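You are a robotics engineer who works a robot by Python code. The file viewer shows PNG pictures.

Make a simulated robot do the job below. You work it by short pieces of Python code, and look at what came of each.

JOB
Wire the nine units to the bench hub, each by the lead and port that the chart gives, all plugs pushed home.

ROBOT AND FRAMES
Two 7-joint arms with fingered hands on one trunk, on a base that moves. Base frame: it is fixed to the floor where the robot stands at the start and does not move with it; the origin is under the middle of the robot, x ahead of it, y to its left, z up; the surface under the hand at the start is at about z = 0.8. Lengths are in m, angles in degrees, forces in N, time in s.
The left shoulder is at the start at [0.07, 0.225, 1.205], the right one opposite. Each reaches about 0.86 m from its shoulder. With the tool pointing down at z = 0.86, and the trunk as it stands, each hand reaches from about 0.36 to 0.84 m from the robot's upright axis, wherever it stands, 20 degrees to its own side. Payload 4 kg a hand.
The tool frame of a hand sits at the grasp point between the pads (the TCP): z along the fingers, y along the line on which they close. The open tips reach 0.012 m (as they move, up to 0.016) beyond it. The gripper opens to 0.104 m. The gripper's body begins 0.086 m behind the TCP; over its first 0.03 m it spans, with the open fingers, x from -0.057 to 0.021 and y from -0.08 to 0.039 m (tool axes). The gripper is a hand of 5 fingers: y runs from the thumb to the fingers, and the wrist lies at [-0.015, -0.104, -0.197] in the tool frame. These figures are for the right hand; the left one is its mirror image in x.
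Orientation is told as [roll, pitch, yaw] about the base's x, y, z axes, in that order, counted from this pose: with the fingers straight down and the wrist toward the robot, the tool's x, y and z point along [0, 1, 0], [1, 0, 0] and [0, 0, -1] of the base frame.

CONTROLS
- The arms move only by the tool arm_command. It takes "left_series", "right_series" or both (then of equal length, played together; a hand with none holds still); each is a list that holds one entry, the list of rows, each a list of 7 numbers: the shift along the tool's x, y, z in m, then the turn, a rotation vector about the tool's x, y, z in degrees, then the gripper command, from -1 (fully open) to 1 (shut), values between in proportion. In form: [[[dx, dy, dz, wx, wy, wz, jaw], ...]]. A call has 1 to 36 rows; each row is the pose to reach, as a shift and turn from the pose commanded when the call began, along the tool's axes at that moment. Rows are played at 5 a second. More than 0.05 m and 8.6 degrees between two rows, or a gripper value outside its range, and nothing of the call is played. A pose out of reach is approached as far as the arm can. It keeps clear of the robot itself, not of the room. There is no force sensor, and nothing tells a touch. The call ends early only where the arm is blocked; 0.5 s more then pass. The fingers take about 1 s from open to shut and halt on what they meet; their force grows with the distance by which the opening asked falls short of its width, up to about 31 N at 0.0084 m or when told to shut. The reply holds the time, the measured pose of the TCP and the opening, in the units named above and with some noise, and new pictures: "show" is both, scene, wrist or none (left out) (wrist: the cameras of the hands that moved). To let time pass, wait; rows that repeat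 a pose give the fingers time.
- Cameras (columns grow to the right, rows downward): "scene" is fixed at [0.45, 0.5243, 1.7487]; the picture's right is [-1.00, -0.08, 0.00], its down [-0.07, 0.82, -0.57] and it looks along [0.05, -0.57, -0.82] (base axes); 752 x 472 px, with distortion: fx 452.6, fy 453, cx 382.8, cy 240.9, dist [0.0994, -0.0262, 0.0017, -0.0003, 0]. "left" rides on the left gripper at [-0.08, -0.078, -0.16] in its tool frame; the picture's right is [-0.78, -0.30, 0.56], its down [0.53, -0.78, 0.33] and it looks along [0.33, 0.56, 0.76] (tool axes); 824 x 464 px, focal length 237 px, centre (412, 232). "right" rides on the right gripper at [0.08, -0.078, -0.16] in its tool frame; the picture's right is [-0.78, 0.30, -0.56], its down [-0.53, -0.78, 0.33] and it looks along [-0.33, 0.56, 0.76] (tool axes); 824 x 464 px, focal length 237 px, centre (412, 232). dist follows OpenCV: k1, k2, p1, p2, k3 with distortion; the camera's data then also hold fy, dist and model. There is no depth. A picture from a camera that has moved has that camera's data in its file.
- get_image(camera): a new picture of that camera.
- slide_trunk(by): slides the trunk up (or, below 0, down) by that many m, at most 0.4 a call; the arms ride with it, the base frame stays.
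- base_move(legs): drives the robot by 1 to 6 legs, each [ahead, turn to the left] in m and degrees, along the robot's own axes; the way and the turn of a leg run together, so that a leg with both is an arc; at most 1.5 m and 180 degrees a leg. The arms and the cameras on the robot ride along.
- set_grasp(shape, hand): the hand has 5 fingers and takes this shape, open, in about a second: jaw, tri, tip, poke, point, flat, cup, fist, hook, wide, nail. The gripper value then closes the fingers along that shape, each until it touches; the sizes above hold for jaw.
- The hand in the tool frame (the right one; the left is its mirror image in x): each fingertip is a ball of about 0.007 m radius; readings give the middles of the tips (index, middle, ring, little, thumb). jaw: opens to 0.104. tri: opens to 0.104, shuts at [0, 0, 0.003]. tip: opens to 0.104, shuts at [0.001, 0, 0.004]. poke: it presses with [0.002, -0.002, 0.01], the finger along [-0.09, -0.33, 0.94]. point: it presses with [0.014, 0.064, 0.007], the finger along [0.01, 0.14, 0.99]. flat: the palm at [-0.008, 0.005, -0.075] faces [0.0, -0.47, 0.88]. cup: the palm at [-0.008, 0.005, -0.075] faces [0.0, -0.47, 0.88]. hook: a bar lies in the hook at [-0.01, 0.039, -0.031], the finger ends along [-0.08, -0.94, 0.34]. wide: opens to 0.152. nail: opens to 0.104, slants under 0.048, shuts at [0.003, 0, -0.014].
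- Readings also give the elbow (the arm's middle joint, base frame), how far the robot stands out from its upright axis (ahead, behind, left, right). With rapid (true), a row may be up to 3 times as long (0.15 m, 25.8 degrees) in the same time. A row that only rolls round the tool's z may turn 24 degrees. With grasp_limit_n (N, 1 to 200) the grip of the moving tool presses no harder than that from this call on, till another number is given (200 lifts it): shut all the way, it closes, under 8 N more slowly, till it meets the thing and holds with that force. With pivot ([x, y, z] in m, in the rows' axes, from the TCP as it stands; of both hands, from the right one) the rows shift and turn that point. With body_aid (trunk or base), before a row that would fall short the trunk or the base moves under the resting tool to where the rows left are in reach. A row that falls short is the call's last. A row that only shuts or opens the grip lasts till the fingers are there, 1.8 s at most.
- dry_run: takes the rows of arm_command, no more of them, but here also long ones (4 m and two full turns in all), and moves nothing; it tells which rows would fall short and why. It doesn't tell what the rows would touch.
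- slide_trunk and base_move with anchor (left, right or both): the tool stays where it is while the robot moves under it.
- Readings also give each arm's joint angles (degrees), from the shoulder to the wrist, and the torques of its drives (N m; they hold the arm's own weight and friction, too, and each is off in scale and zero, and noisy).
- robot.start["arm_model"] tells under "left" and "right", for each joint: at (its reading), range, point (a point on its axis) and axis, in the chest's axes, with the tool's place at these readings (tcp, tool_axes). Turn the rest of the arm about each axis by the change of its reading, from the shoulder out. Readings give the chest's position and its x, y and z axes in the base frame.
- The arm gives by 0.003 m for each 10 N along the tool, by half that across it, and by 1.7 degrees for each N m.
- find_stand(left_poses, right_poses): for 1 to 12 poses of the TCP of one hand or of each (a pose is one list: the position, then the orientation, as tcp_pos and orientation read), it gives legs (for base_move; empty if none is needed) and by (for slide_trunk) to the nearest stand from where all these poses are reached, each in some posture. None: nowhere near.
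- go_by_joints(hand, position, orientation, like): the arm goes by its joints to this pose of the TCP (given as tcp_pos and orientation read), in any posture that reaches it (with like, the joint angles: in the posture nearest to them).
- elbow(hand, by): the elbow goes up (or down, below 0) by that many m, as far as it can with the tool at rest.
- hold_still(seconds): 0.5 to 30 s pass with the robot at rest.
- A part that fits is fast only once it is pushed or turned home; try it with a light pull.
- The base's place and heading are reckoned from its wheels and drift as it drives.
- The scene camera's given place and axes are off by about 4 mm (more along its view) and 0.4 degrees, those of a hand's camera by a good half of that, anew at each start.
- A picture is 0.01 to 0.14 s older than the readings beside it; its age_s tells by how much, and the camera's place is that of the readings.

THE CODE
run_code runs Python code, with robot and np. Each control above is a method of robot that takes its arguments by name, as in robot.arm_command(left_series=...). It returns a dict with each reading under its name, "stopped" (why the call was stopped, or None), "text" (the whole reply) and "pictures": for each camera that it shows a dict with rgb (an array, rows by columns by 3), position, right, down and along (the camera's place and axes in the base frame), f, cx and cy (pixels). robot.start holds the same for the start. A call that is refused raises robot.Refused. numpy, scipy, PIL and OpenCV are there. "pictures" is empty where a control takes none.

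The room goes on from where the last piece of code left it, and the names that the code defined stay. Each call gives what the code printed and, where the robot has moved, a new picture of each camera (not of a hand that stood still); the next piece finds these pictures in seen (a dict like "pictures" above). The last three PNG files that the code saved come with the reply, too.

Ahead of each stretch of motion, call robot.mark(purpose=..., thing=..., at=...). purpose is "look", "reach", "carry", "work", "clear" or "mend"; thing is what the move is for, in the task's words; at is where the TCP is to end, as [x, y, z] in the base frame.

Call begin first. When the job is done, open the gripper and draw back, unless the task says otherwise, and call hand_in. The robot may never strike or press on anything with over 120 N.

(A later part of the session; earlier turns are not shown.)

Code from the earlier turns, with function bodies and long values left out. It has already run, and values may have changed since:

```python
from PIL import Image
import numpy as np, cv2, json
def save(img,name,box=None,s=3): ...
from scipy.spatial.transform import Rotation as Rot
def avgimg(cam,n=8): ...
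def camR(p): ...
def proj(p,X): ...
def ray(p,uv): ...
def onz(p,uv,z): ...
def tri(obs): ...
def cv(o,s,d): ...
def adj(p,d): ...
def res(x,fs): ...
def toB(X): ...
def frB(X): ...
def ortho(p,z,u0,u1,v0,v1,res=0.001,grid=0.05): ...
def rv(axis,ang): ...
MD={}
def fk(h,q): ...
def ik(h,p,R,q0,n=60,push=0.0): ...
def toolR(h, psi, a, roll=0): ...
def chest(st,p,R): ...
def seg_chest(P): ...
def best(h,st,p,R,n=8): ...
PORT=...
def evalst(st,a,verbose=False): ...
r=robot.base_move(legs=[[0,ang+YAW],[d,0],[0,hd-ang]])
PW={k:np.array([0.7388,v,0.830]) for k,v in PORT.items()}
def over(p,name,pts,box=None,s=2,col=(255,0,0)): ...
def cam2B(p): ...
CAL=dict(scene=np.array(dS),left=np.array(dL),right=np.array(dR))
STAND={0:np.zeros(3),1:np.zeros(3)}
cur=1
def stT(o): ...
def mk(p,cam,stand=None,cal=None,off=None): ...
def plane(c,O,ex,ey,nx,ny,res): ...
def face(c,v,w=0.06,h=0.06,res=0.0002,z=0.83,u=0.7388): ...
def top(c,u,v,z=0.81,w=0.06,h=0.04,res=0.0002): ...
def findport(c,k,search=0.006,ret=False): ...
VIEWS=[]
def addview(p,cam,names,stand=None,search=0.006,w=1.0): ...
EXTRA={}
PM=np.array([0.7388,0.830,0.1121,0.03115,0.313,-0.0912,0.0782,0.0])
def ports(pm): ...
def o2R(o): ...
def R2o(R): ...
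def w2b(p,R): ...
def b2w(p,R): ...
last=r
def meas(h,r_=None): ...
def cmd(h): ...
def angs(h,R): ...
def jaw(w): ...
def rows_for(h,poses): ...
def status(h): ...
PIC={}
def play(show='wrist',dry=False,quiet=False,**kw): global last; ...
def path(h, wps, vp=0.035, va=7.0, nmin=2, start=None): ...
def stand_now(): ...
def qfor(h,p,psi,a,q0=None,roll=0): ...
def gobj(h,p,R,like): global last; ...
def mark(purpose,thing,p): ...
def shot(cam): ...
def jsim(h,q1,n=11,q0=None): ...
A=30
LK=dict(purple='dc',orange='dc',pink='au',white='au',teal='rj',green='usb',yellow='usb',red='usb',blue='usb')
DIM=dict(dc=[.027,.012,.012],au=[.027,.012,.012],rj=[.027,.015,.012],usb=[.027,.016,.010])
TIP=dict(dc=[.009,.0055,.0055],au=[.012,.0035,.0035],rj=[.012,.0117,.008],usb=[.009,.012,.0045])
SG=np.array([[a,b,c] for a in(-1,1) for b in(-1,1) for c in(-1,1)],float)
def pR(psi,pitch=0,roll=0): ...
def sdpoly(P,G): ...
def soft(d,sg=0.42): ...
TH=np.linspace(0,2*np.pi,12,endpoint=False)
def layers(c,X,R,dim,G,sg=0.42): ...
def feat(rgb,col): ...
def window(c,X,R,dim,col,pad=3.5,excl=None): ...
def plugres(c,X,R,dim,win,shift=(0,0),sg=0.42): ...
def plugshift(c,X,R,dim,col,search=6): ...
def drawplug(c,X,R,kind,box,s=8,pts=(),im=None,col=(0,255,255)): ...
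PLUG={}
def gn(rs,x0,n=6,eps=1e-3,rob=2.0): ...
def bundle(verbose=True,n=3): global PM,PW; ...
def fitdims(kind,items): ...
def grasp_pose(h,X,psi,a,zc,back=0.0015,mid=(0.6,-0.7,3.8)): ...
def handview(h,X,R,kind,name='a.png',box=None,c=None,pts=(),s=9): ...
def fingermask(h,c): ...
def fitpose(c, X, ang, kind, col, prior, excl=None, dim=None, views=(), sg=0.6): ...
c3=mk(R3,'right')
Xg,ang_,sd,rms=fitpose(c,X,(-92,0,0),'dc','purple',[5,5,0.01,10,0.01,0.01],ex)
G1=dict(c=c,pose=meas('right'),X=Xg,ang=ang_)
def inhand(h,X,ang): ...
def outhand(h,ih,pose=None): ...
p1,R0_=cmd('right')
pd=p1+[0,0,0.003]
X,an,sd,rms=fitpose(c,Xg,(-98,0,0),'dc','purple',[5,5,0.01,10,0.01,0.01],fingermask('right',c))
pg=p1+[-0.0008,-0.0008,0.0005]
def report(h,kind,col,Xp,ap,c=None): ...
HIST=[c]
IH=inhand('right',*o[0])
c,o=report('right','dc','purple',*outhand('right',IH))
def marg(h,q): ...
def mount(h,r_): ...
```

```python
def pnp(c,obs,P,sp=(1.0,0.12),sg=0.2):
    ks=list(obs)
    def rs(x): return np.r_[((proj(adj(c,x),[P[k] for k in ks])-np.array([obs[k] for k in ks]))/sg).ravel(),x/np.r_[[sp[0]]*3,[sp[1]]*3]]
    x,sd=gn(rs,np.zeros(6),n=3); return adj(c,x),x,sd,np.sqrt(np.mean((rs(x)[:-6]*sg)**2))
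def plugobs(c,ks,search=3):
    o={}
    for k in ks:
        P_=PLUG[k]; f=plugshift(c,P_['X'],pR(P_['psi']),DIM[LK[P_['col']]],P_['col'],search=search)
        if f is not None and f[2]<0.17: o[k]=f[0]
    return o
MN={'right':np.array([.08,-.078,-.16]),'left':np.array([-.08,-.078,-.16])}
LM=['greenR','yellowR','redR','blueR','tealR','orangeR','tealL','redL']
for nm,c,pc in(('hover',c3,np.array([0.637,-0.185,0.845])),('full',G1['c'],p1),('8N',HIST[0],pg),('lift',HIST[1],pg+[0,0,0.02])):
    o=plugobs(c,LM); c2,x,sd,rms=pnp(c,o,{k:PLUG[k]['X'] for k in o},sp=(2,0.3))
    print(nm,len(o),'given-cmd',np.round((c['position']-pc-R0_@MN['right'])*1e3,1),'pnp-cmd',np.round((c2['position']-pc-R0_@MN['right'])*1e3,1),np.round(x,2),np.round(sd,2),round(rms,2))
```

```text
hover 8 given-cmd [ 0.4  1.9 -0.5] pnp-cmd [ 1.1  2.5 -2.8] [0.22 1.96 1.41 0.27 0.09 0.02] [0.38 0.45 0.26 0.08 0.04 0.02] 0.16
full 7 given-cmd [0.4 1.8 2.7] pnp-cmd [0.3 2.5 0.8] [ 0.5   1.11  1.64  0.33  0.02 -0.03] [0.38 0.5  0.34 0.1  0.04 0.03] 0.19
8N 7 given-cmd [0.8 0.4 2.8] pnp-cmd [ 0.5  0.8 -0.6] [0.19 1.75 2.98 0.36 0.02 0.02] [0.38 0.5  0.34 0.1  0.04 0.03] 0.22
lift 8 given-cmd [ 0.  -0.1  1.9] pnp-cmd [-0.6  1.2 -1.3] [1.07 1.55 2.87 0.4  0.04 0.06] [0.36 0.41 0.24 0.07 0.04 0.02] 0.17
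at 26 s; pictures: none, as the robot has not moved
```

```python
def rawpic(c_,cam):  # undo mk(): picture dict in the reported frame
    Rz,t=stT(STAND[cur]); d=CAL[cam]
    Rc=Rz.T@camR(c_); pos=Rz.T@(c_['position']-t)
    R0c=Rc@Rot.from_rotvec(np.radians(d[3:6])).as_matrix().T; pos=pos-R0c@(d[:3]*1e-3)
    q=dict(c_); q['position']=frB(pos); q['right'],q['down'],q['along']=[frB(x) for x in R0c.T]; return q
RAW=[rawpic(x,'right') for x in(G1['c'],HIST[0],HIST[1])]
for q in RAW: VIEWS.append(dict(p=q,cam='right',stand=1,obs={k:None for k in LM},w=1.))
for V in VIEWS:
    c=mk(V['p'],V['cam'],V['stand']); ks=[k for k in V['obs'] if k in PLUG]
    for k in ks: del V['obs'][k]
    V['obs'].update(plugobs(c,ks))
PVS=np.array([.8,.8,.8,.08,.08,.08])
src=None
def bundle(verbose=True,n=3):
    global PM,PW,PV
    sk=[s_ for s_ in STAND if s_>0]; ek=list(EXTRA); ns=len(sk)
    def unpack(x):
        cal=dict(scene=x[0:6],left=x[6:12],right=x[12:18]); st_={0:np.zeros(3)}; st_.update({s_:x[18+3*i:21+3*i] for i,s_ in enumerate(sk)})
        j=18+3*ns; pm=x[j:j+8]*1e-3; ex={k:x[j+8+3*i:j+11+3*i]*1e-3 for i,k in enumerate(ek)}
        return cal,st_,pm,ex,x[j+8+3*len(ek):].reshape(-1,6)
    cache={}
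    def rs(x,show=False):
        cal,st_,pm,ex,pv=unpack(x); P={**ports(pm),**ex}; r=[]
        for vi,(V,d) in enumerate(zip(VIEWS,pv)):
            ks=list(V['obs']); r+=list(d/PVS*(20 if V['cam']=='scene' else 1))
            if not ks: continue
            key=(vi,(cal[V['cam']]+d).tobytes(),st_[V['stand']].tobytes())
            if key not in cache: cache[key]=mk(V['p'],V['cam'],cal=cal[V['cam']]+d,off=st_[V['stand']])
            e=proj(cache[key],[P[k] for k in ks])-np.array([V['obs'][k] for k in ks])
            sg=np.array([0.15 if k in PORT else (0.25 if k in PLUG else 0.6) for k in ks])[:,None]/V['w']
            r+=list((e/sg).ravel())
            if show: print(vi,V['cam'],V['stand'],len(ks),'rms',np.round(np.sqrt((e**2).mean()),2),'max',ks[np.abs(e).max(1).argmax()],np.round(np.abs(e).max(),2),np.round(d,2))
        r+=list(cal['scene']/[4,4,8,.4,.4,.4])+list(cal['left']/[2.5,2.5,4,.25,.25,.25])+list(cal['right']/[2.5,2.5,4,.25,.25,.25])
        for s_ in sk: r+=list(st_[s_]/[10,10,1])
        for k in ek:
            if k in PLUG: r.append((ex[k][2]-(pm[1]-0.03+DIM[LK[PLUG[k]['col']]][2]/2))/0.0007)
        return np.array(r)
    x0=np.r_[CAL['scene'],CAL['left'],CAL['right'],np.array([STAND[s_] for s_ in sk]).ravel(),PM*1e3,np.array([EXTRA[k] for k in ek]).ravel()*1e3,np.zeros(6*len(VIEWS))]
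    x,sd=gn(rs,x0,n)
    cal,st_,pm,ex,pv=unpack(x); CAL.update(cal); STAND.update(st_); PM=pm; EXTRA.update(ex); PW=ports(pm); PV=pv
    for k in PLUG:
        if k in EXTRA and not PLUG[k].get('moved'): PLUG[k]['X']=EXTRA[k].copy()
    if verbose:
        rs(x,True); print({k:np.round(v,2).tolist() for k,v in cal.items()},{k:np.round(v,2).tolist() for k,v in st_.items()},np.round(pm*1e3,2)); print('sd',np.round(sd[:26+3*ns],2))
cw=[b2w(x,R0_)[0] for x in(np.array([0.637,-0.185,0.845]),p1,pg,pg+[0,0,0.02])]
bundle()
print({k:np.round(v,4).tolist() for k,v in EXTRA.items()})
for vi,pc in zip((6,8,9,10),cw):
    V=VIEWS[vi]; pc=w2b(pc,np.eye(3))[0]; print(np.round((mk(V['p'],'right')['position']-pc-R0_@MN['right'])*1e3,1),np.round((mk(V['p'],'right',cal=CAL['right']+PV[vi])['position']-pc-R0_@MN['right'])*1e3,1))
```

```text
0 scene 0 26 rms 0.1 max tempBR 0.37 [-0.  0. -0. -0. -0.  0.]
1 left 0 26 rms 0.08 max tempBR 0.42 [ 0.57 -0.25  0.2  -0.    0.   -0.01]
2 right 0 28 rms 0.1 max tempBR 0.56 [-0.08 -0.32 -0.75 -0.03 -0.04 -0.01]
3 left 1 20 rms 0.09 max p4 0.28 [-0.45  0.22 -0.26  0.    0.03 -0.  ]
4 right 1 22 rms 0.08 max orangeR 0.26 [ 0.02  0.5   1.   -0.    0.03  0.01]
5 right 1 7 rms 0.09 max tealR 0.26 [-0.51 -0.03 -0.59  0.02 -0.03 -0.03]
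6 right 1 8 rms 0.07 max yellowR 0.18 [ 0.05  0.33 -0.71 -0.04  0.04 -0.  ]
7 scene 0 10 rms 0.07 max yellowR 0.14 [ 0. -0.  0.  0.  0. -0.]
8 right 1 7 rms 0.06 max redR 0.14 [-0.04 -0.29 -0.35  0.03  0.   -0.03]
9 right 1 7 rms 0.08 max blueR 0.2 [-0.12  0.13  0.76  0.01 -0.02  0.  ]
10 right 1 8 rms 0.05 max redR 0.11 [ 0.75 -0.3   0.71  0.03  0.01  0.03]
{'scene': [-0.57, 0.93, 2.52, -0.15, -0.56, 0.09], 'left': [1.01, -0.32, -1.52, 0.03, 0.48, -0.14], 'right': [0.28, 0.08, -0.97, -0.03, 0.11, -0.11]} {0: [0.0, 0.0, 0.0], 1: [-1.69, 0.35, -0.23]} [ 7.3788e+02  8.3236e+02  1.0925e+02  3.0960e+01  3.1011e+02 -9.3450e+01
  7.7900e+01 -1.0000e-01]
sd [2.22 1.75 3.2  0.06 0.09 0.13 1.71 1.19 1.63 0.12 0.09 0.11 0.89 1.2
 1.8  0.08 0.08 0.11 1.07 1.09 0.07 1.1  2.41 1.11 0.09 1.46 1.07 0.23
 2.4 ]
{'chartBL': [0.8421, 0.2931, 0.9264], 'chartBR': [0.8397, -0.1554, 0.9266], 'lampBL': [0.7378, -0.0612, 0.8036], 'lampBR': [0.7402, -0.1269, 0.8008], 'tempBR': [0.7392, 0.2781, 0.8012], 'purpleL': [0.6931, 0.4393, 0.8078], 'purpleR': [0.6356, -0.1883, 0.8068], 'greenL': [0.5875, 0.255, 0.8064], 'greenR': [0.57, -0.3754, 0.8063], 'pinkL': [0.5563, 0.5012, 0.8073], 'pinkR': [0.5571, -0.1298, 0.807], 'yellowL': [0.5201, 0.3485, 0.8063], 'yellowR': [0.5397, -0.2815, 0.8062], 'redL': [0.4989, 0.2335, 0.8064], 'redR': [0.4983, -0.3974, 0.8062], 'blueL': [0.4586, 0.4021, 0.8061], 'whiteL': [0.4226, 0.2743, 0.8079], 'orangeL': [0.389, 0.4847, 0.808], 'tealL': [0.3641, 0.3041, 0.8084], 'blueR': [0.4587, -0.2282, 0.8065], 'whiteR': [0.4227, -0.3574, 0.8078], 'orangeR': [0.3898, -0.1463, 0.8066], 'tealR': [0.3777, -0.3257, 0.8079]}
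[ 0.4  1.8 -0.5] [ 1.1  1.9 -0.1]
[0.5 1.7 2.7] [0.4 1.6 3.2]
[0.9 0.3 2.8] [0.6 0.1 2.1]
[ 0.1 -0.2  1.9] [-0.7  0.4  1.6]
at 26 s; pictures: none, as the robot has not moved
```

```python
ZT=lambda: PM[1]-0.030
MOUNT={}
for h,sg in(('right',1),('left',-1)):
    Rm=Rot.from_rotvec([-38.6,sg*38.5,sg*143.68],degrees=True).as_matrix(); MOUNT[h]=(MN[h],Rm)
def mountc(h):
    t,Rm=MOUNT[h]; d=CAL[h]; return t+Rm@(d[:3]*1e-3),Rm@Rot.from_rotvec(np.radians(d[3:6])).as_matrix()
def R2ang(Rp): e=Rot.from_matrix(Rp).as_euler('ZYX',degrees=True); return np.array([e[0],-e[1],e[2]])
def incam(c,X,ang): Rc=camR(c); return Rc.T@(X-c['position']),Rc.T@pR(*ang)
def outcam(c,ic): Rc=camR(c); return c['position']+Rc@ic[0],R2ang(Rc@ic[1])
def intool(h,ic): t,Rm=mountc(h); return t+Rm@ic[0],Rm@ic[1]
def tool_for(h,ic,X,ang):
    t,Rp=intool(h,ic); R=pR(*ang)@Rp.T; return X-R@t,angs(h,R)
cg=mk(VIEWS[9]['p'],'right',cal=CAL['right']+PV[9])
X0=np.array([0.632,-0.192,ZT()+DIM['dc'][2]/2])
Xg,ag,sd,rms=fitpose(cg,X0,(-91,0,0),'dc','purple',[5,5,0.01,10,0.01,0.01],fingermask('right',mk(PIC['right'],'right')))
IC=incam(cg,Xg,ag); print(Xg,ag,rms,np.round(intool('right',IC)[0]*1e3,1)); REF=cg
def centre_for(port,kind,gap): return PW[port]-np.array([gap+TIP[kind][0]+DIM[kind][0]/2,0,0])
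pt,at=tool_for('right',IC,centre_for('FAN','dc',0.014),(0,0,0)); print(pt,at)
Pth=path('right',[((0.60,-0.27,0.885),(-88,A),1),((0.565,-0.35,0.91),(-70,A),1),((0.60,-0.26,0.885),(-35,A),1),(pt+[-0.035,-0.004,0.008],at+[-4,0,0],1),(pt,at,1)],vp=0.025,va=6)
d=play(right=Pth,dry=True)
```

```text
[ 0.63232134 -0.19206141  0.80801262] [-9.00021669e+01 -7.14978721e-06 -2.09093229e-04] 0.08841445100326063 [2.8 0.5 6.2]
[ 0.69621264 -0.17033561  0.83638419] [-5.17382135 30.04277294  0.07114597]
22 rows: every row is in reach
right fingertips at the last pose, as now bent (base frame): [[0.607, -0.394, 0.834], [0.579, -0.365, 0.879], [0.563, -0.355, 0.878], [0.552, -0.349, 0.877], [0.615, -0.371, 0.835]]
at 26 s; pictures: scene
```

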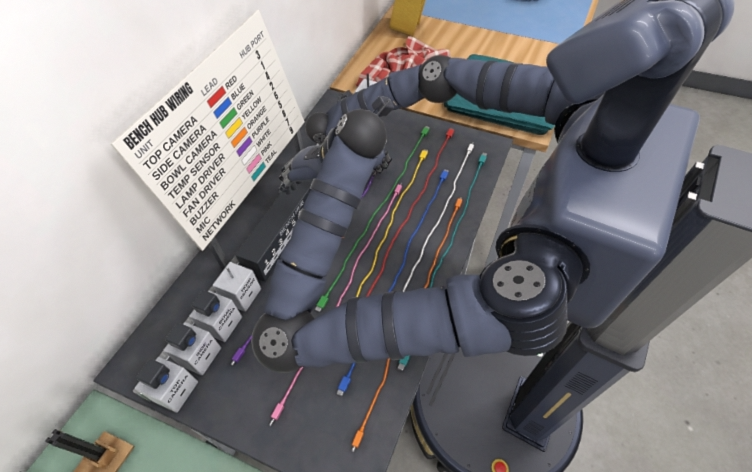

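```python
play(right=Pth)
c=shot('right'); Xp,ap=outcam(c,IC)
c,o=report('right','dc','purple',Xp,ap,c)
Image.fromarray(np.hstack([drawplug(REF,*[f for f in (Xg,pR(*ag))],'dc',(335,225,435,315),8),drawplug(c,Xp,pR(*ap),'dc',(335,225,435,315),8,pts=[PW['FAN']])])).save('a.png')
Image.fromarray(face(c,-0.26,0.36,0.1,0.00025,0.84,PM[0])).save('b.png')
```

```text
right t 31.1 stop None pos [ 0.6974 -0.17    0.8365] ang [-5.2 29.8  0.1] err mm [1.2 0.4 0.1] deg [ 0.1  0.2 -0.1] open 0.0118
   q [89.9, 21.8, -127.9, 89.8, -126.5, 84.0, 3.0] tq [16.09, 0.19, 7.66, 0.23, -0.91, 0.49, 0.01] idx [ 1.  12.7  3.7] thumb [  0.6 -11.7   3.3] chest z 1.2039
pred [ 0.7029 -0.1725  0.831 ] [ 0.  -0.3  0. ]
   [ 0.7039 -0.1718  0.831 ] [-4.1, -0.3, 0.0] [0.1 0.1 0.  0.6 0.  0. ] 0.181
   [ 0.7041 -0.1725  0.8306] [0.0, 0.2, 0.0] [0.1 0.  0.2 0.  1.  0. ] 0.176
   [ 0.7063 -0.1821  0.8101] [2.6, -2.2, 12.4] [0.2 0.8 1.8 0.9 1.7 1.5] 0.166
at 31 s; pictures: scene, right, a.png, b.png
```

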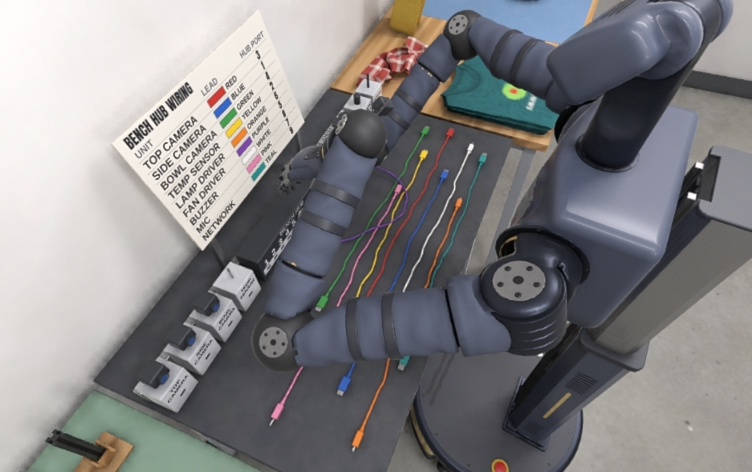

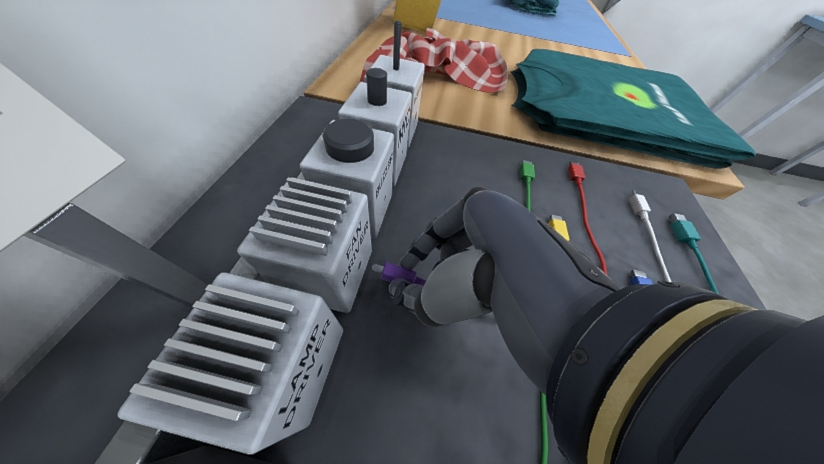

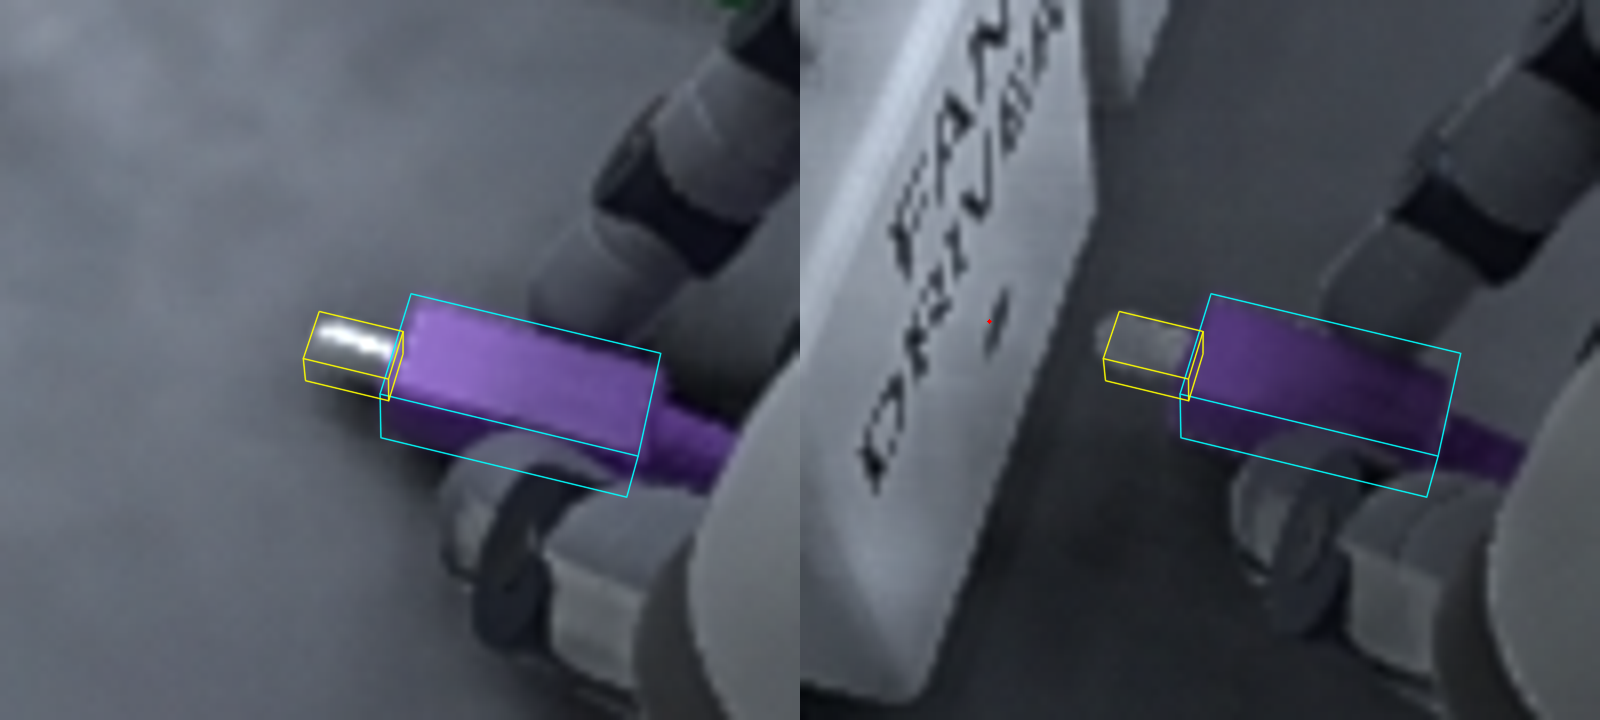

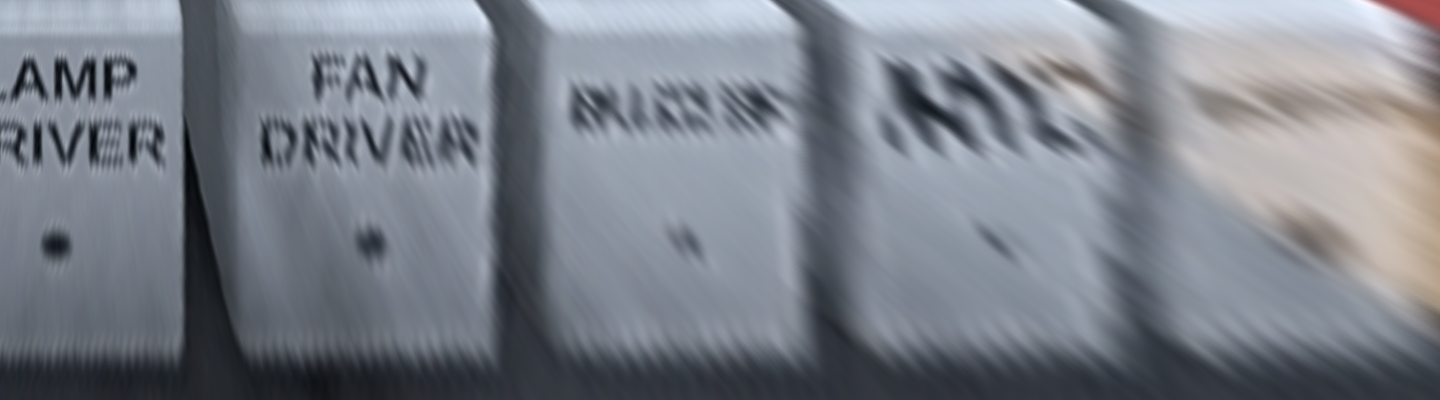

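```python
def layers(c,X,R,dim,G,sg=0.42):
    hd=np.array(dim)/2; V=X+(SG*hd)@R.T; uv=proj(c,V); body=soft(sdpoly(uv,G),sg)
    topf=soft(sdpoly(uv[SG[:,2]>0],G),sg)
    B=np.vstack([np.c_[np.full(12,-hd[0]),.0038*np.cos(TH),.0038*np.sin(TH)],np.c_[np.full(12,-hd[0]-.013),.0027*np.cos(TH),.0027*np.sin(TH)]])
    boot=soft(sdpoly(proj(c,X+B@R.T),G),sg)
    e=proj(c,[X,X+R[:,0]*hd[0]]); d=e[1]-e[0]; s_=(G-e[0])@d/(d@d)
    side=np.clip(body-topf,0,1)
    return np.c_[topf,side,boot*(1-body),np.ones(len(G)),topf*s_,side*s_,body*(s_*s_-0.33)]
def plugres(c,X,R,dim,win,shift=(0,0),sg=0.42):
    G,f=win; M=layers(c,X,R,dim,G-np.array(shift),sg); lam=0.5
    Pn=np.array([[0.7,-1,0,0,0,0,0],[0.8,0,-1,0,0,0,0],[0,0,0,0,2,0,0],[0,0,0,0,1.5,-3,0],[0,0,0,0,0,0,6]])*lam
    co=np.linalg.lstsq(np.vstack([M,Pn]),np.r_[f,np.zeros(5)],rcond=None)[0]
    return (M@co-f)/max(np.percentile(f,90)-np.percentile(f,10),10)
def portobs(c,ks,search=0.006):
    o={}
    for k in ks:
        f=findport(c,k,search)
        if f is not None and f[2]>12: o[k]=f[0]
    return o
raw=PIC['right']
o={**portobs(c,['LAMP','FAN','BUZZ']),**plugobs(c,['greenR','redR','tealR'])}
VIEWS.append(dict(p=raw,cam='right',stand=1,obs=o,w=1.)); bundle()
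c=mk(raw,'right',cal=CAL['right']+PV[-1])
cg=mk(VIEWS[9]['p'],'right',cal=CAL['right']+PV[9]); ex=fingermask('right',mk(raw,'right'))
X0=np.array([0.632,-0.192,ZT()+DIM['dc'][2]/2])
Xg,ag,sd,rms=fitpose(cg,X0,(-91,0,0),'dc','purple',[5,5,0.01,10,0.01,0.01],ex); IC=incam(cg,Xg,ag); print(Xg,ag,rms)
Xp,ap=outcam(c,IC); c,o=report('right','dc','purple',Xp,ap,c); print(PW['FAN'])
def big(c,X=None,an=None,kind='dc',box=(345,240,435,305),s=12,pts=(),gain=1.6):
    c=dict(c); c['rgb']=np.clip(255*(c['rgb']/255.*gain)**0.85,0,255).astype(np.uint8); return drawplug(c,X,None if X is None else pR(*an),kind,box,s,pts)
Image.fromarray(np.vstack([big(c),big(c,*o[0],pts=[PW['FAN']])])).save('a.png')
```

```text
0 scene 0 26 rms 0.1 max tempBR 0.37 [-0.  0. -0. -0. -0.  0.]
1 left 0 26 rms 0.08 max tempBR 0.42 [ 0.55 -0.25  0.23  0.   -0.   -0.  ]
2 right 0 28 rms 0.1 max tempBR 0.56 [-0.08 -0.26 -0.72 -0.02 -0.05 -0.01]
3 left 1 20 rms 0.09 max p4 0.27 [-0.39  0.22 -0.25  0.    0.04 -0.01]
4 right 1 22 rms 0.08 max orangeR 0.3 [ 0.15  0.65  1.08  0.02  0.02 -0.  ]
5 right 1 7 rms 0.09 max tealR 0.28 [-0.44 -0.06 -0.28  0.04 -0.03 -0.04]
6 right 1 8 rms 0.07 max yellowR 0.17 [ 0.06  0.36 -0.61 -0.05  0.04 -0.  ]
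7 scene 0 10 rms 0.07 max greenR 0.15 [ 0. -0.  0.  0.  0. -0.]
8 right 1 7 rms 0.07 max redR 0.16 [-0.02 -0.25 -0.28  0.02 -0.   -0.03]
9 right 1 7 rms 0.09 max blueR 0.19 [-0.11  0.18  0.84  0.   -0.02 -0.  ]
10 right 1 8 rms 0.05 max orangeR 0.13 [ 0.76 -0.27  0.81  0.02  0.    0.03]
11 right 1 6 rms 0.1 max FAN 0.2 [-0.29 -0.29 -0.64 -0.04  0.06  0.05]
{'scene': [-1.1, 1.48, 3.39, -0.15, -0.54, 0.13], 'left': [1.51, -0.28, -0.7, 0.04, 0.5, -0.1], 'right': [-0.18, 0.21, -0.3, -0.09, 0.13, -0.08]} {0: [0.0, 0.0, 0.0], 1: [-1.65, 0.56, -0.24]} [ 7.3794e+02  8.3133e+02  1.0895e+02  3.0960e+01  3.0979e+02 -9.3730e+01
  7.7920e+01  7.2000e-01]
sd [2.14 1.7  2.68 0.06 0.09 0.12 1.47 1.17 1.4  0.12 0.09 0.1  0.65 1.07
 1.55 0.07 0.07 0.1  1.01 1.04 0.07 1.06 2.16 1.03 0.08 1.34 0.99 0.21
 2.2 ]
[ 0.63252538 -0.19196543  0.80697936] [-9.17483915e+01  8.15640581e-05 -9.98998960e-05] 0.06819081884256178
pred [ 0.7031 -0.1719  0.8307] [-1.8 -0.3  0.1]
   [ 0.7036 -0.171   0.8307] [-5.4, -0.3, 0.1] [0.1 0.1 0.  0.5 0.  0. ] 0.066
   [ 0.7043 -0.172   0.829 ] [-1.8, 5.4, 0.1] [0.1 0.  0.2 0.  1.  0. ] 0.065
   [ 0.7044 -0.173   0.8268] [-3.1, 4.2, -1.5] [0.2 0.7 1.6 0.8 1.5 1. ] 0.065
[ 0.73782055 -0.17165271  0.83132933]
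at 31 s; pictures: a.png
```

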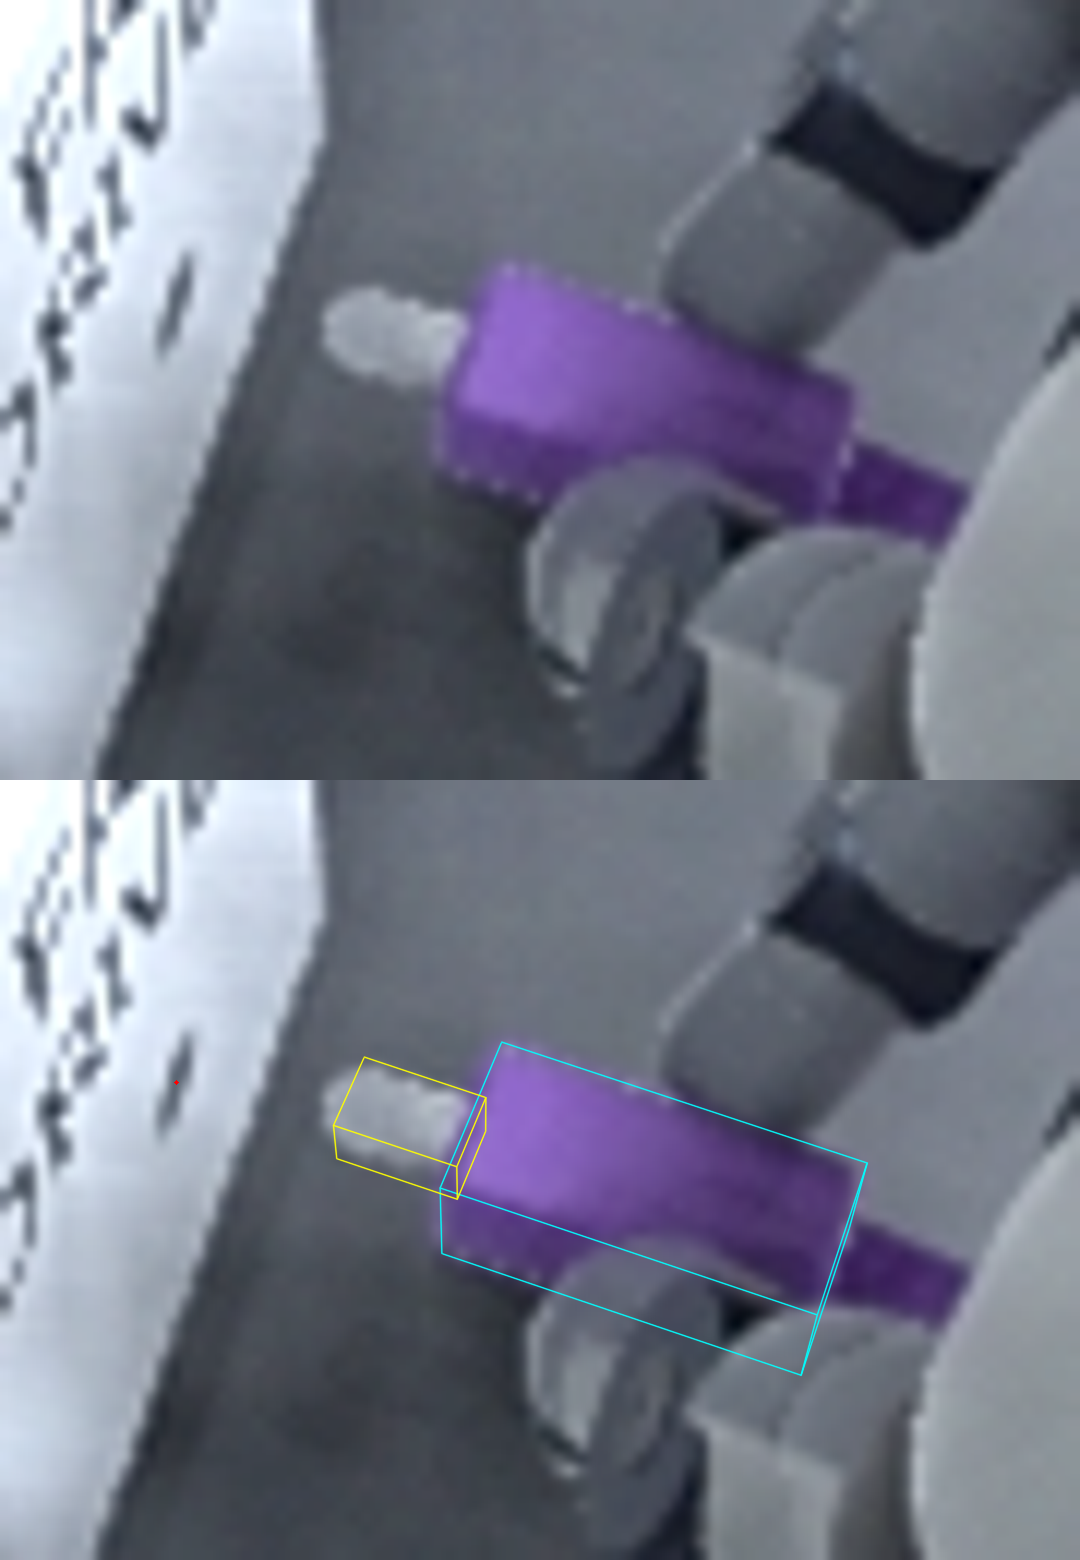

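```python
TIP['dc'][0]=0.0095
def tipof(X,an,kind): return X+pR(*an)[:,0]*(DIM[kind][0]/2+TIP[kind][0])
def corrected(h,tip,dang,tip_to):
    # commanded pose that turns the plug by dang (psi,pitch,roll) about its tip and brings the tip to tip_to
    p0,R0_=cmd(h); D=pR(*dang); return tip_to+D@(p0-tip),angs(h,D@R0_)
tp=(tipof(*o[0],'dc')+tipof(*o[1],'dc'))/2; print(tp)
mark('work','right plug of the purple lead into FAN DRIVER',PW['FAN']-[0.017,0,-0.005])
pt,at=corrected('right',tp,(4,-1.5,0),PW['FAN']-[0.003,0,0]); print(pt,at)
play(right=path('right',[(pt,at,1)],vp=0.004,nmin=3))
def look(h,ports_,plugs_,sp=(0.9,0.08)):
    c=shot(h); o={**portobs(c,ports_),**plugobs(c,plugs_)}
    if o:
        P={**PW,**{k:PLUG[k]['X'] for k in plugs_}}; c,x,sd,rms=pnp(c,o,P,sp=sp); print('pnp',list(o),np.round(x,2),np.round(sd[:3],2),round(rms,2))
    return c
IC1=incam(c,*o[0])
c=look('right',['LAMP','FAN','BUZZ'],['greenR','redR','tealR'])
c,o=report('right','dc','purple',*outcam(c,IC1),c)
for k in range(3): print('tip-port',np.round((tipof(*o[k],'dc')-PW['FAN'])*1e3,1))
Image.fromarray(np.vstack([big(c),big(c,*o[0],pts=[PW['FAN']])])).save('a.png')
```

```text
[ 0.72660301 -0.17294958  0.83086794]
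[ 0.70445625 -0.17105627  0.83763957] [-1.18502664 28.54891111 -0.06441904]
right t 32.3 stop None pos [ 0.7044 -0.1708  0.8388] ang [-1.  28.7 -0.1] err mm [-0.1  0.2  1.2] deg [-0.  -0.2  0.1] open 0.0117
   q [90.8, 22.6, -128.5, 89.9, -127.6, 81.3, -1.2] tq [16.61, -0.01, 7.89, -0.12, -0.67, 0.44, -0.05] idx [ 1.  12.7  3.7] thumb [  0.6 -11.7   3.3] chest z 1.2039
pnp ['LAMP', 'FAN', 'BUZZ', 'greenR', 'redR', 'tealR'] [-0.18  0.27 -0.3  -0.05  0.    0.08] [0.24 0.3  0.23] 0.18
pred [ 0.7107 -0.171   0.8327] [-1.3 -1.4  0. ]
   [ 0.7105 -0.1711  0.8327] [-2.2, -1.4, 0.0] [0.1 0.1 0.  0.5 0.  0. ] 0.066
   [ 0.7106 -0.171   0.8327] [-1.3, 1.2, 0.0] [0.1 0.  0.2 0.  0.9 0. ] 0.065
   [ 0.7111 -0.1737  0.8267] [-2.5, -2.8, 0.3] [0.2 0.7 1.5 0.7 1.3 1.1] 0.063
tip-port [-4.6 -0.3  0.8]
tip-port [-4.5  0.1  1.8]
tip-port [-4.  -3.1 -5.7]
at 32 s; pictures: scene, right, a.png
```

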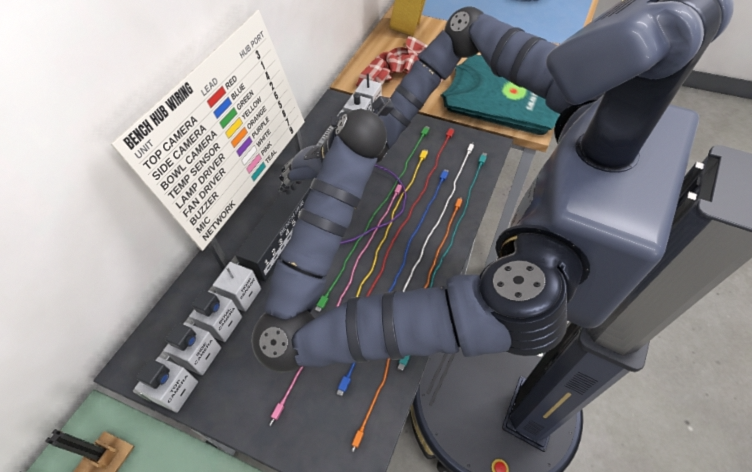

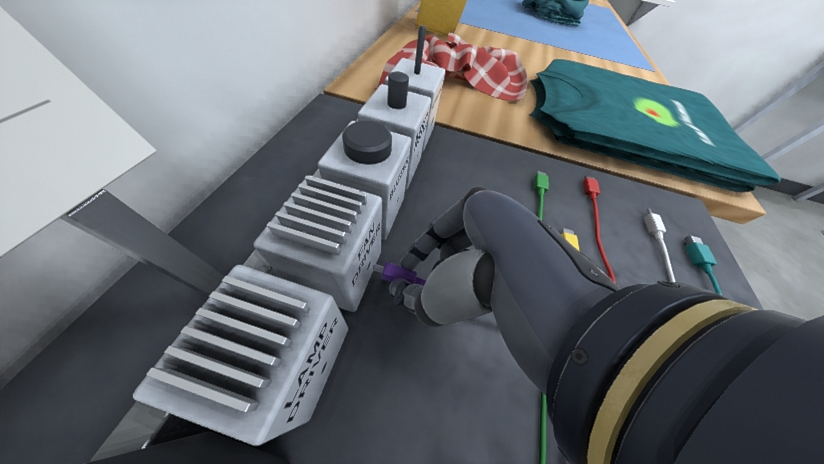

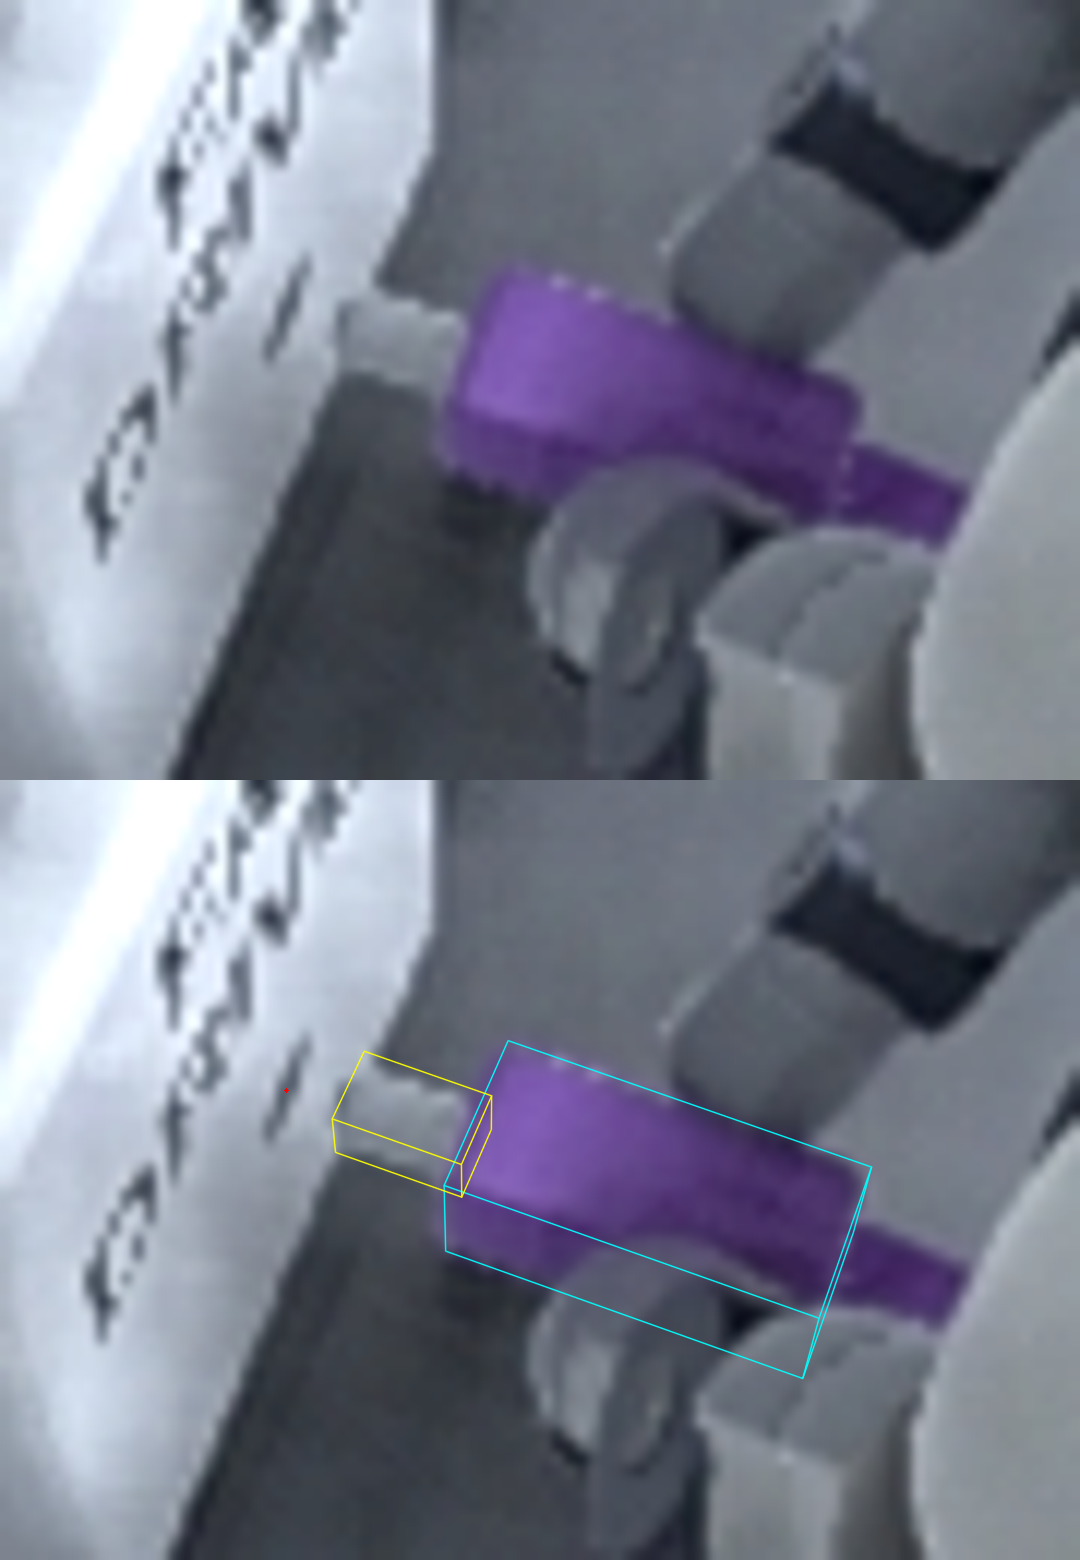

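```python
IC1=incam(c,*o[0]); C_prev=c
p0,R0_=cmd('right'); pa=p0+[0.002,0.0001,-0.0010]
play(right=[(pa,R0_,1),(pa+[0.003,0,0],R0_,1),(pa+[0.0065,0,0],R0_,1)])
c=look('right',['LAMP','BUZZ'],['greenR','redR','tealR'])
c,o=report('right','dc','purple',*outcam(c,IC1),c)
for k in range(3): print('tip-port',np.round((tipof(*o[k],'dc')-PW['FAN'])*1e3,1))
Image.fromarray(np.vstack([big(c),big(c,*outcam(c,IC1),pts=[PW['FAN']])])).save('a.png')
```

```text
right t 33.3 stop None pos [ 0.7114 -0.1707  0.8378] ang [-1.  28.4  0.1] err mm [-1.6  0.2  1.2] deg [0.2 0.1 0.1] open 0.0106
   q [90.3, 21.9, -128.2, 87.8, -127.2, 80.6, -2.3] tq [17.11, -0.56, 8.41, -0.88, -1.56, 0.34, 0.04] idx [ 1.  12.7  3.7] thumb [  0.  -10.7   1.6] chest z 1.2039
pnp ['LAMP', 'BUZZ', 'greenR', 'redR', 'tealR'] [ 1.09 -0.67  0.33  0.02  0.06 -0.06] [0.25 0.31 0.23] 0.05
pred [ 0.7174 -0.1705  0.8308] [-2.2 -1.6  0. ]
   [ 0.716  -0.1711  0.8308] [-2.4, -1.6, 0.0] [0.1 0.1 0.  0.4 0.  0. ] 0.07
   [ 0.7158 -0.1704  0.8323] [-2.2, -1.8, 0.0] [0.1 0.  0.2 0.  0.7 0. ] 0.072
   [ 0.7163 -0.173   0.8266] [-3.1, -3.8, -1.3] [0.2 0.6 1.4 0.6 1.2 1.1] 0.067
tip-port [ 0.9 -0.4 -1.1]
tip-port [0.7 0.3 0.2]
tip-port [ 1.2 -2.6 -6.3]
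at 33 s; pictures: scene, right, a.png
```

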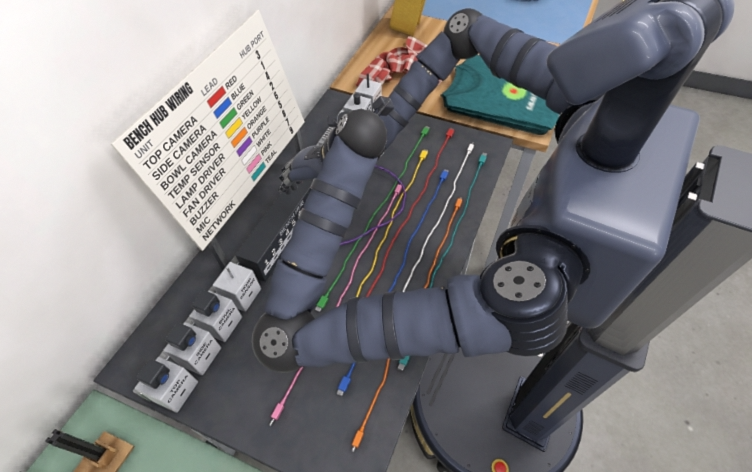

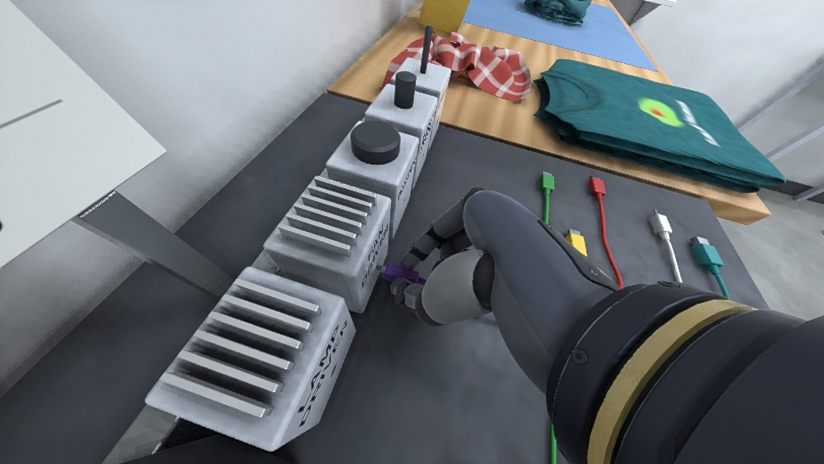

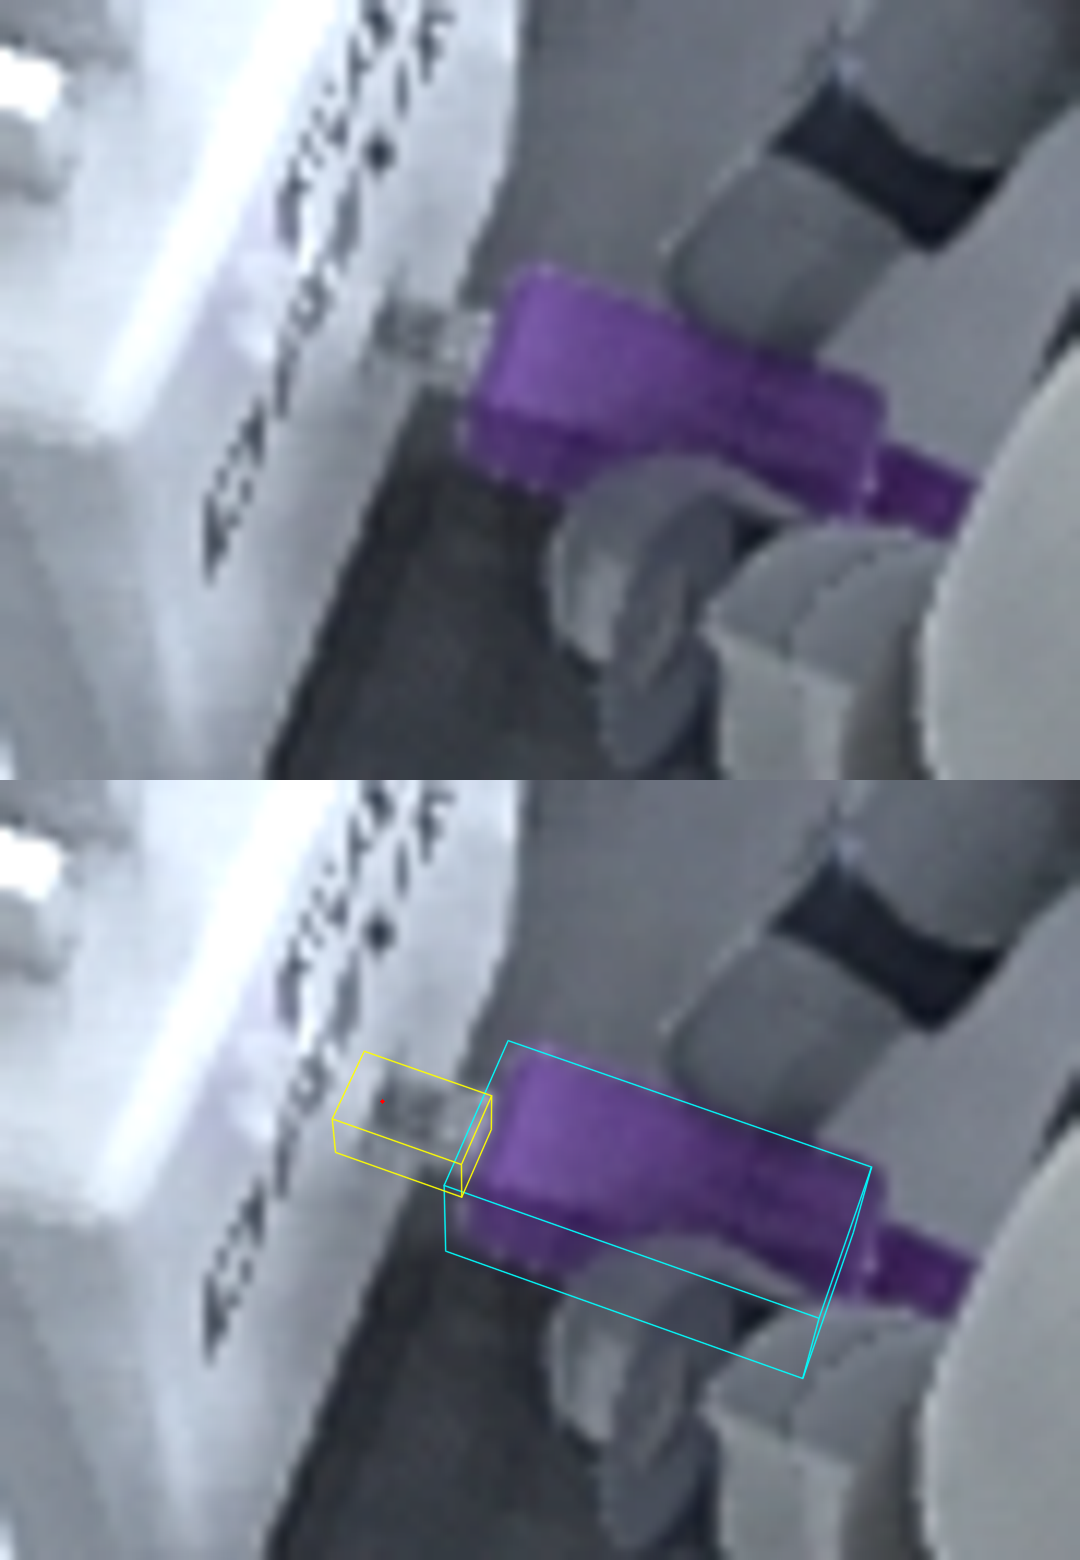

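```python
def tri_refined(k):
    ob=[(mk(V['p'],V['cam'],V['stand'],cal=CAL[V['cam']]+PV[i]),V['obs'][k]) for i,V in enumerate(VIEWS) if k in V['obs']]
    X0=EXTRA[k] if k in EXTRA else PW[k]
    x,sd=gn(lambda x:np.concatenate([(proj(c_,X0+x*1e-3)[0]-uv)/0.15 for c_,uv in ob]),np.zeros(3),n=3); return X0+x*1e-3,sd,len(ob)
for k in list(PLUG)+['LAMP','FAN','BUZZ','MIC','p5','p9']:
    if k in EXTRA or k in PW:
        X_,sd,n=tri_refined(k); print(k,np.round(X_,4),np.round(sd,2),n,'below port',round((PM[1]-X_[2])*1e3,1))
def wrench(h,r1,r0):
    st=stand_now(); Rz=Rot.from_euler('z',st[2],degrees=True).as_matrix(); p,R,P,Ax=fk(h,r1[h+'_joint angles'])
    J=np.cross(Ax,p-P)@Rz.T; dt=np.array(r1[h+'_joint torques'])-np.array(r0[h+'_joint torques']); sg=np.array([.6,.6,.4,.3,.15,.12,.05])
    F=np.linalg.lstsq(J/sg[:,None],-dt/sg,rcond=None)[0]; return np.round(F,1),np.round(np.sqrt(np.diag(np.linalg.inv((J/sg[:,None]).T@(J/sg[:,None])))),1)
print(wrench('right',last,{'right_joint torques':[16.35,0.1,7.8,0.05,-0.79,0.46,-0.02]}))
cl=shot('left'); over(cl,'b.png',[PW['FAN']],(520,0,824,260),4)
```

```text
purpleL [0.6938 0.4391 0.8062] [0.41 0.25 0.65] 2 below port 25.1
purpleR [ 0.6355 -0.1886  0.8055] [0.1  0.11 0.23] 5 below port 25.8
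greenL [0.5877 0.2548 0.8055] [0.15 0.19 0.32] 4 below port 25.8
greenR [ 0.5699 -0.3756  0.8054] [0.13 0.19 0.2 ] 9 below port 26.0
pinkL [0.5569 0.5011 0.8059] [0.17 0.17 0.34] 4 below port 25.4
pinkR [ 0.5571 -0.1301  0.8055] [0.11 0.14 0.33] 4 below port 25.8
yellowL [0.5205 0.3483 0.8053] [0.12 0.21 0.27] 4 below port 26.0
yellowR [ 0.5395 -0.2817  0.8052] [0.12 0.1  0.17] 9 below port 26.1
redL [0.4991 0.2334 0.8055] [0.08 0.13 0.12] 6 below port 25.8
redR [ 0.498  -0.3976  0.8051] [0.14 0.17 0.17] 9 below port 26.2
blueL [0.459  0.4021 0.805 ] [0.21 0.18 0.53] 3 below port 26.3
blueR [ 0.4585 -0.2283  0.8054] [0.13 0.09 0.15] 7 below port 25.9
whiteL [0.4228 0.2743 0.8068] [0.23 0.21 0.67] 2 below port 24.5
whiteR [ 0.4224 -0.3576  0.8066] [0.13 0.42 0.87] 3 below port 24.7
orangeL [0.3897 0.4844 0.805 ] [ 420.82  510.56 3090.12] 2 below port 26.3
orangeR [ 0.3896 -0.1463  0.8054] [0.11 0.09 0.15] 6 below port 26.0
tealL [0.3644 0.3041 0.8074] [0.14 0.18 0.1 ] 6 below port 24.0
tealR [ 0.3774 -0.3259  0.8066] [0.17 0.13 0.15] 8 below port 24.7
LAMP [ 0.7379 -0.0938  0.8314] [0.11 0.07 0.22] 6 below port -0.0
FAN [ 0.7378 -0.1715  0.8314] [0.14 0.15 0.26] 6 below port -0.1
BUZZ [ 0.7377 -0.2496  0.8315] [0.1  0.15 0.26] 6 below port -0.1
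MIC [ 0.7377 -0.3275  0.8313] [0.13 0.25 0.35] 5 below port 0.1
p5 [0.7381 0.109  0.8312] [0.24 0.17 0.31] 4 below port 0.1
p9 [ 0.7379 -0.0148  0.8314] [0.23 0.11 0.3 ] 4 below port -0.1
(array([-3.4, -0. , -0.2]), array([0.8, 0.5, 0.9]))
at 33 s; pictures: b.png
```

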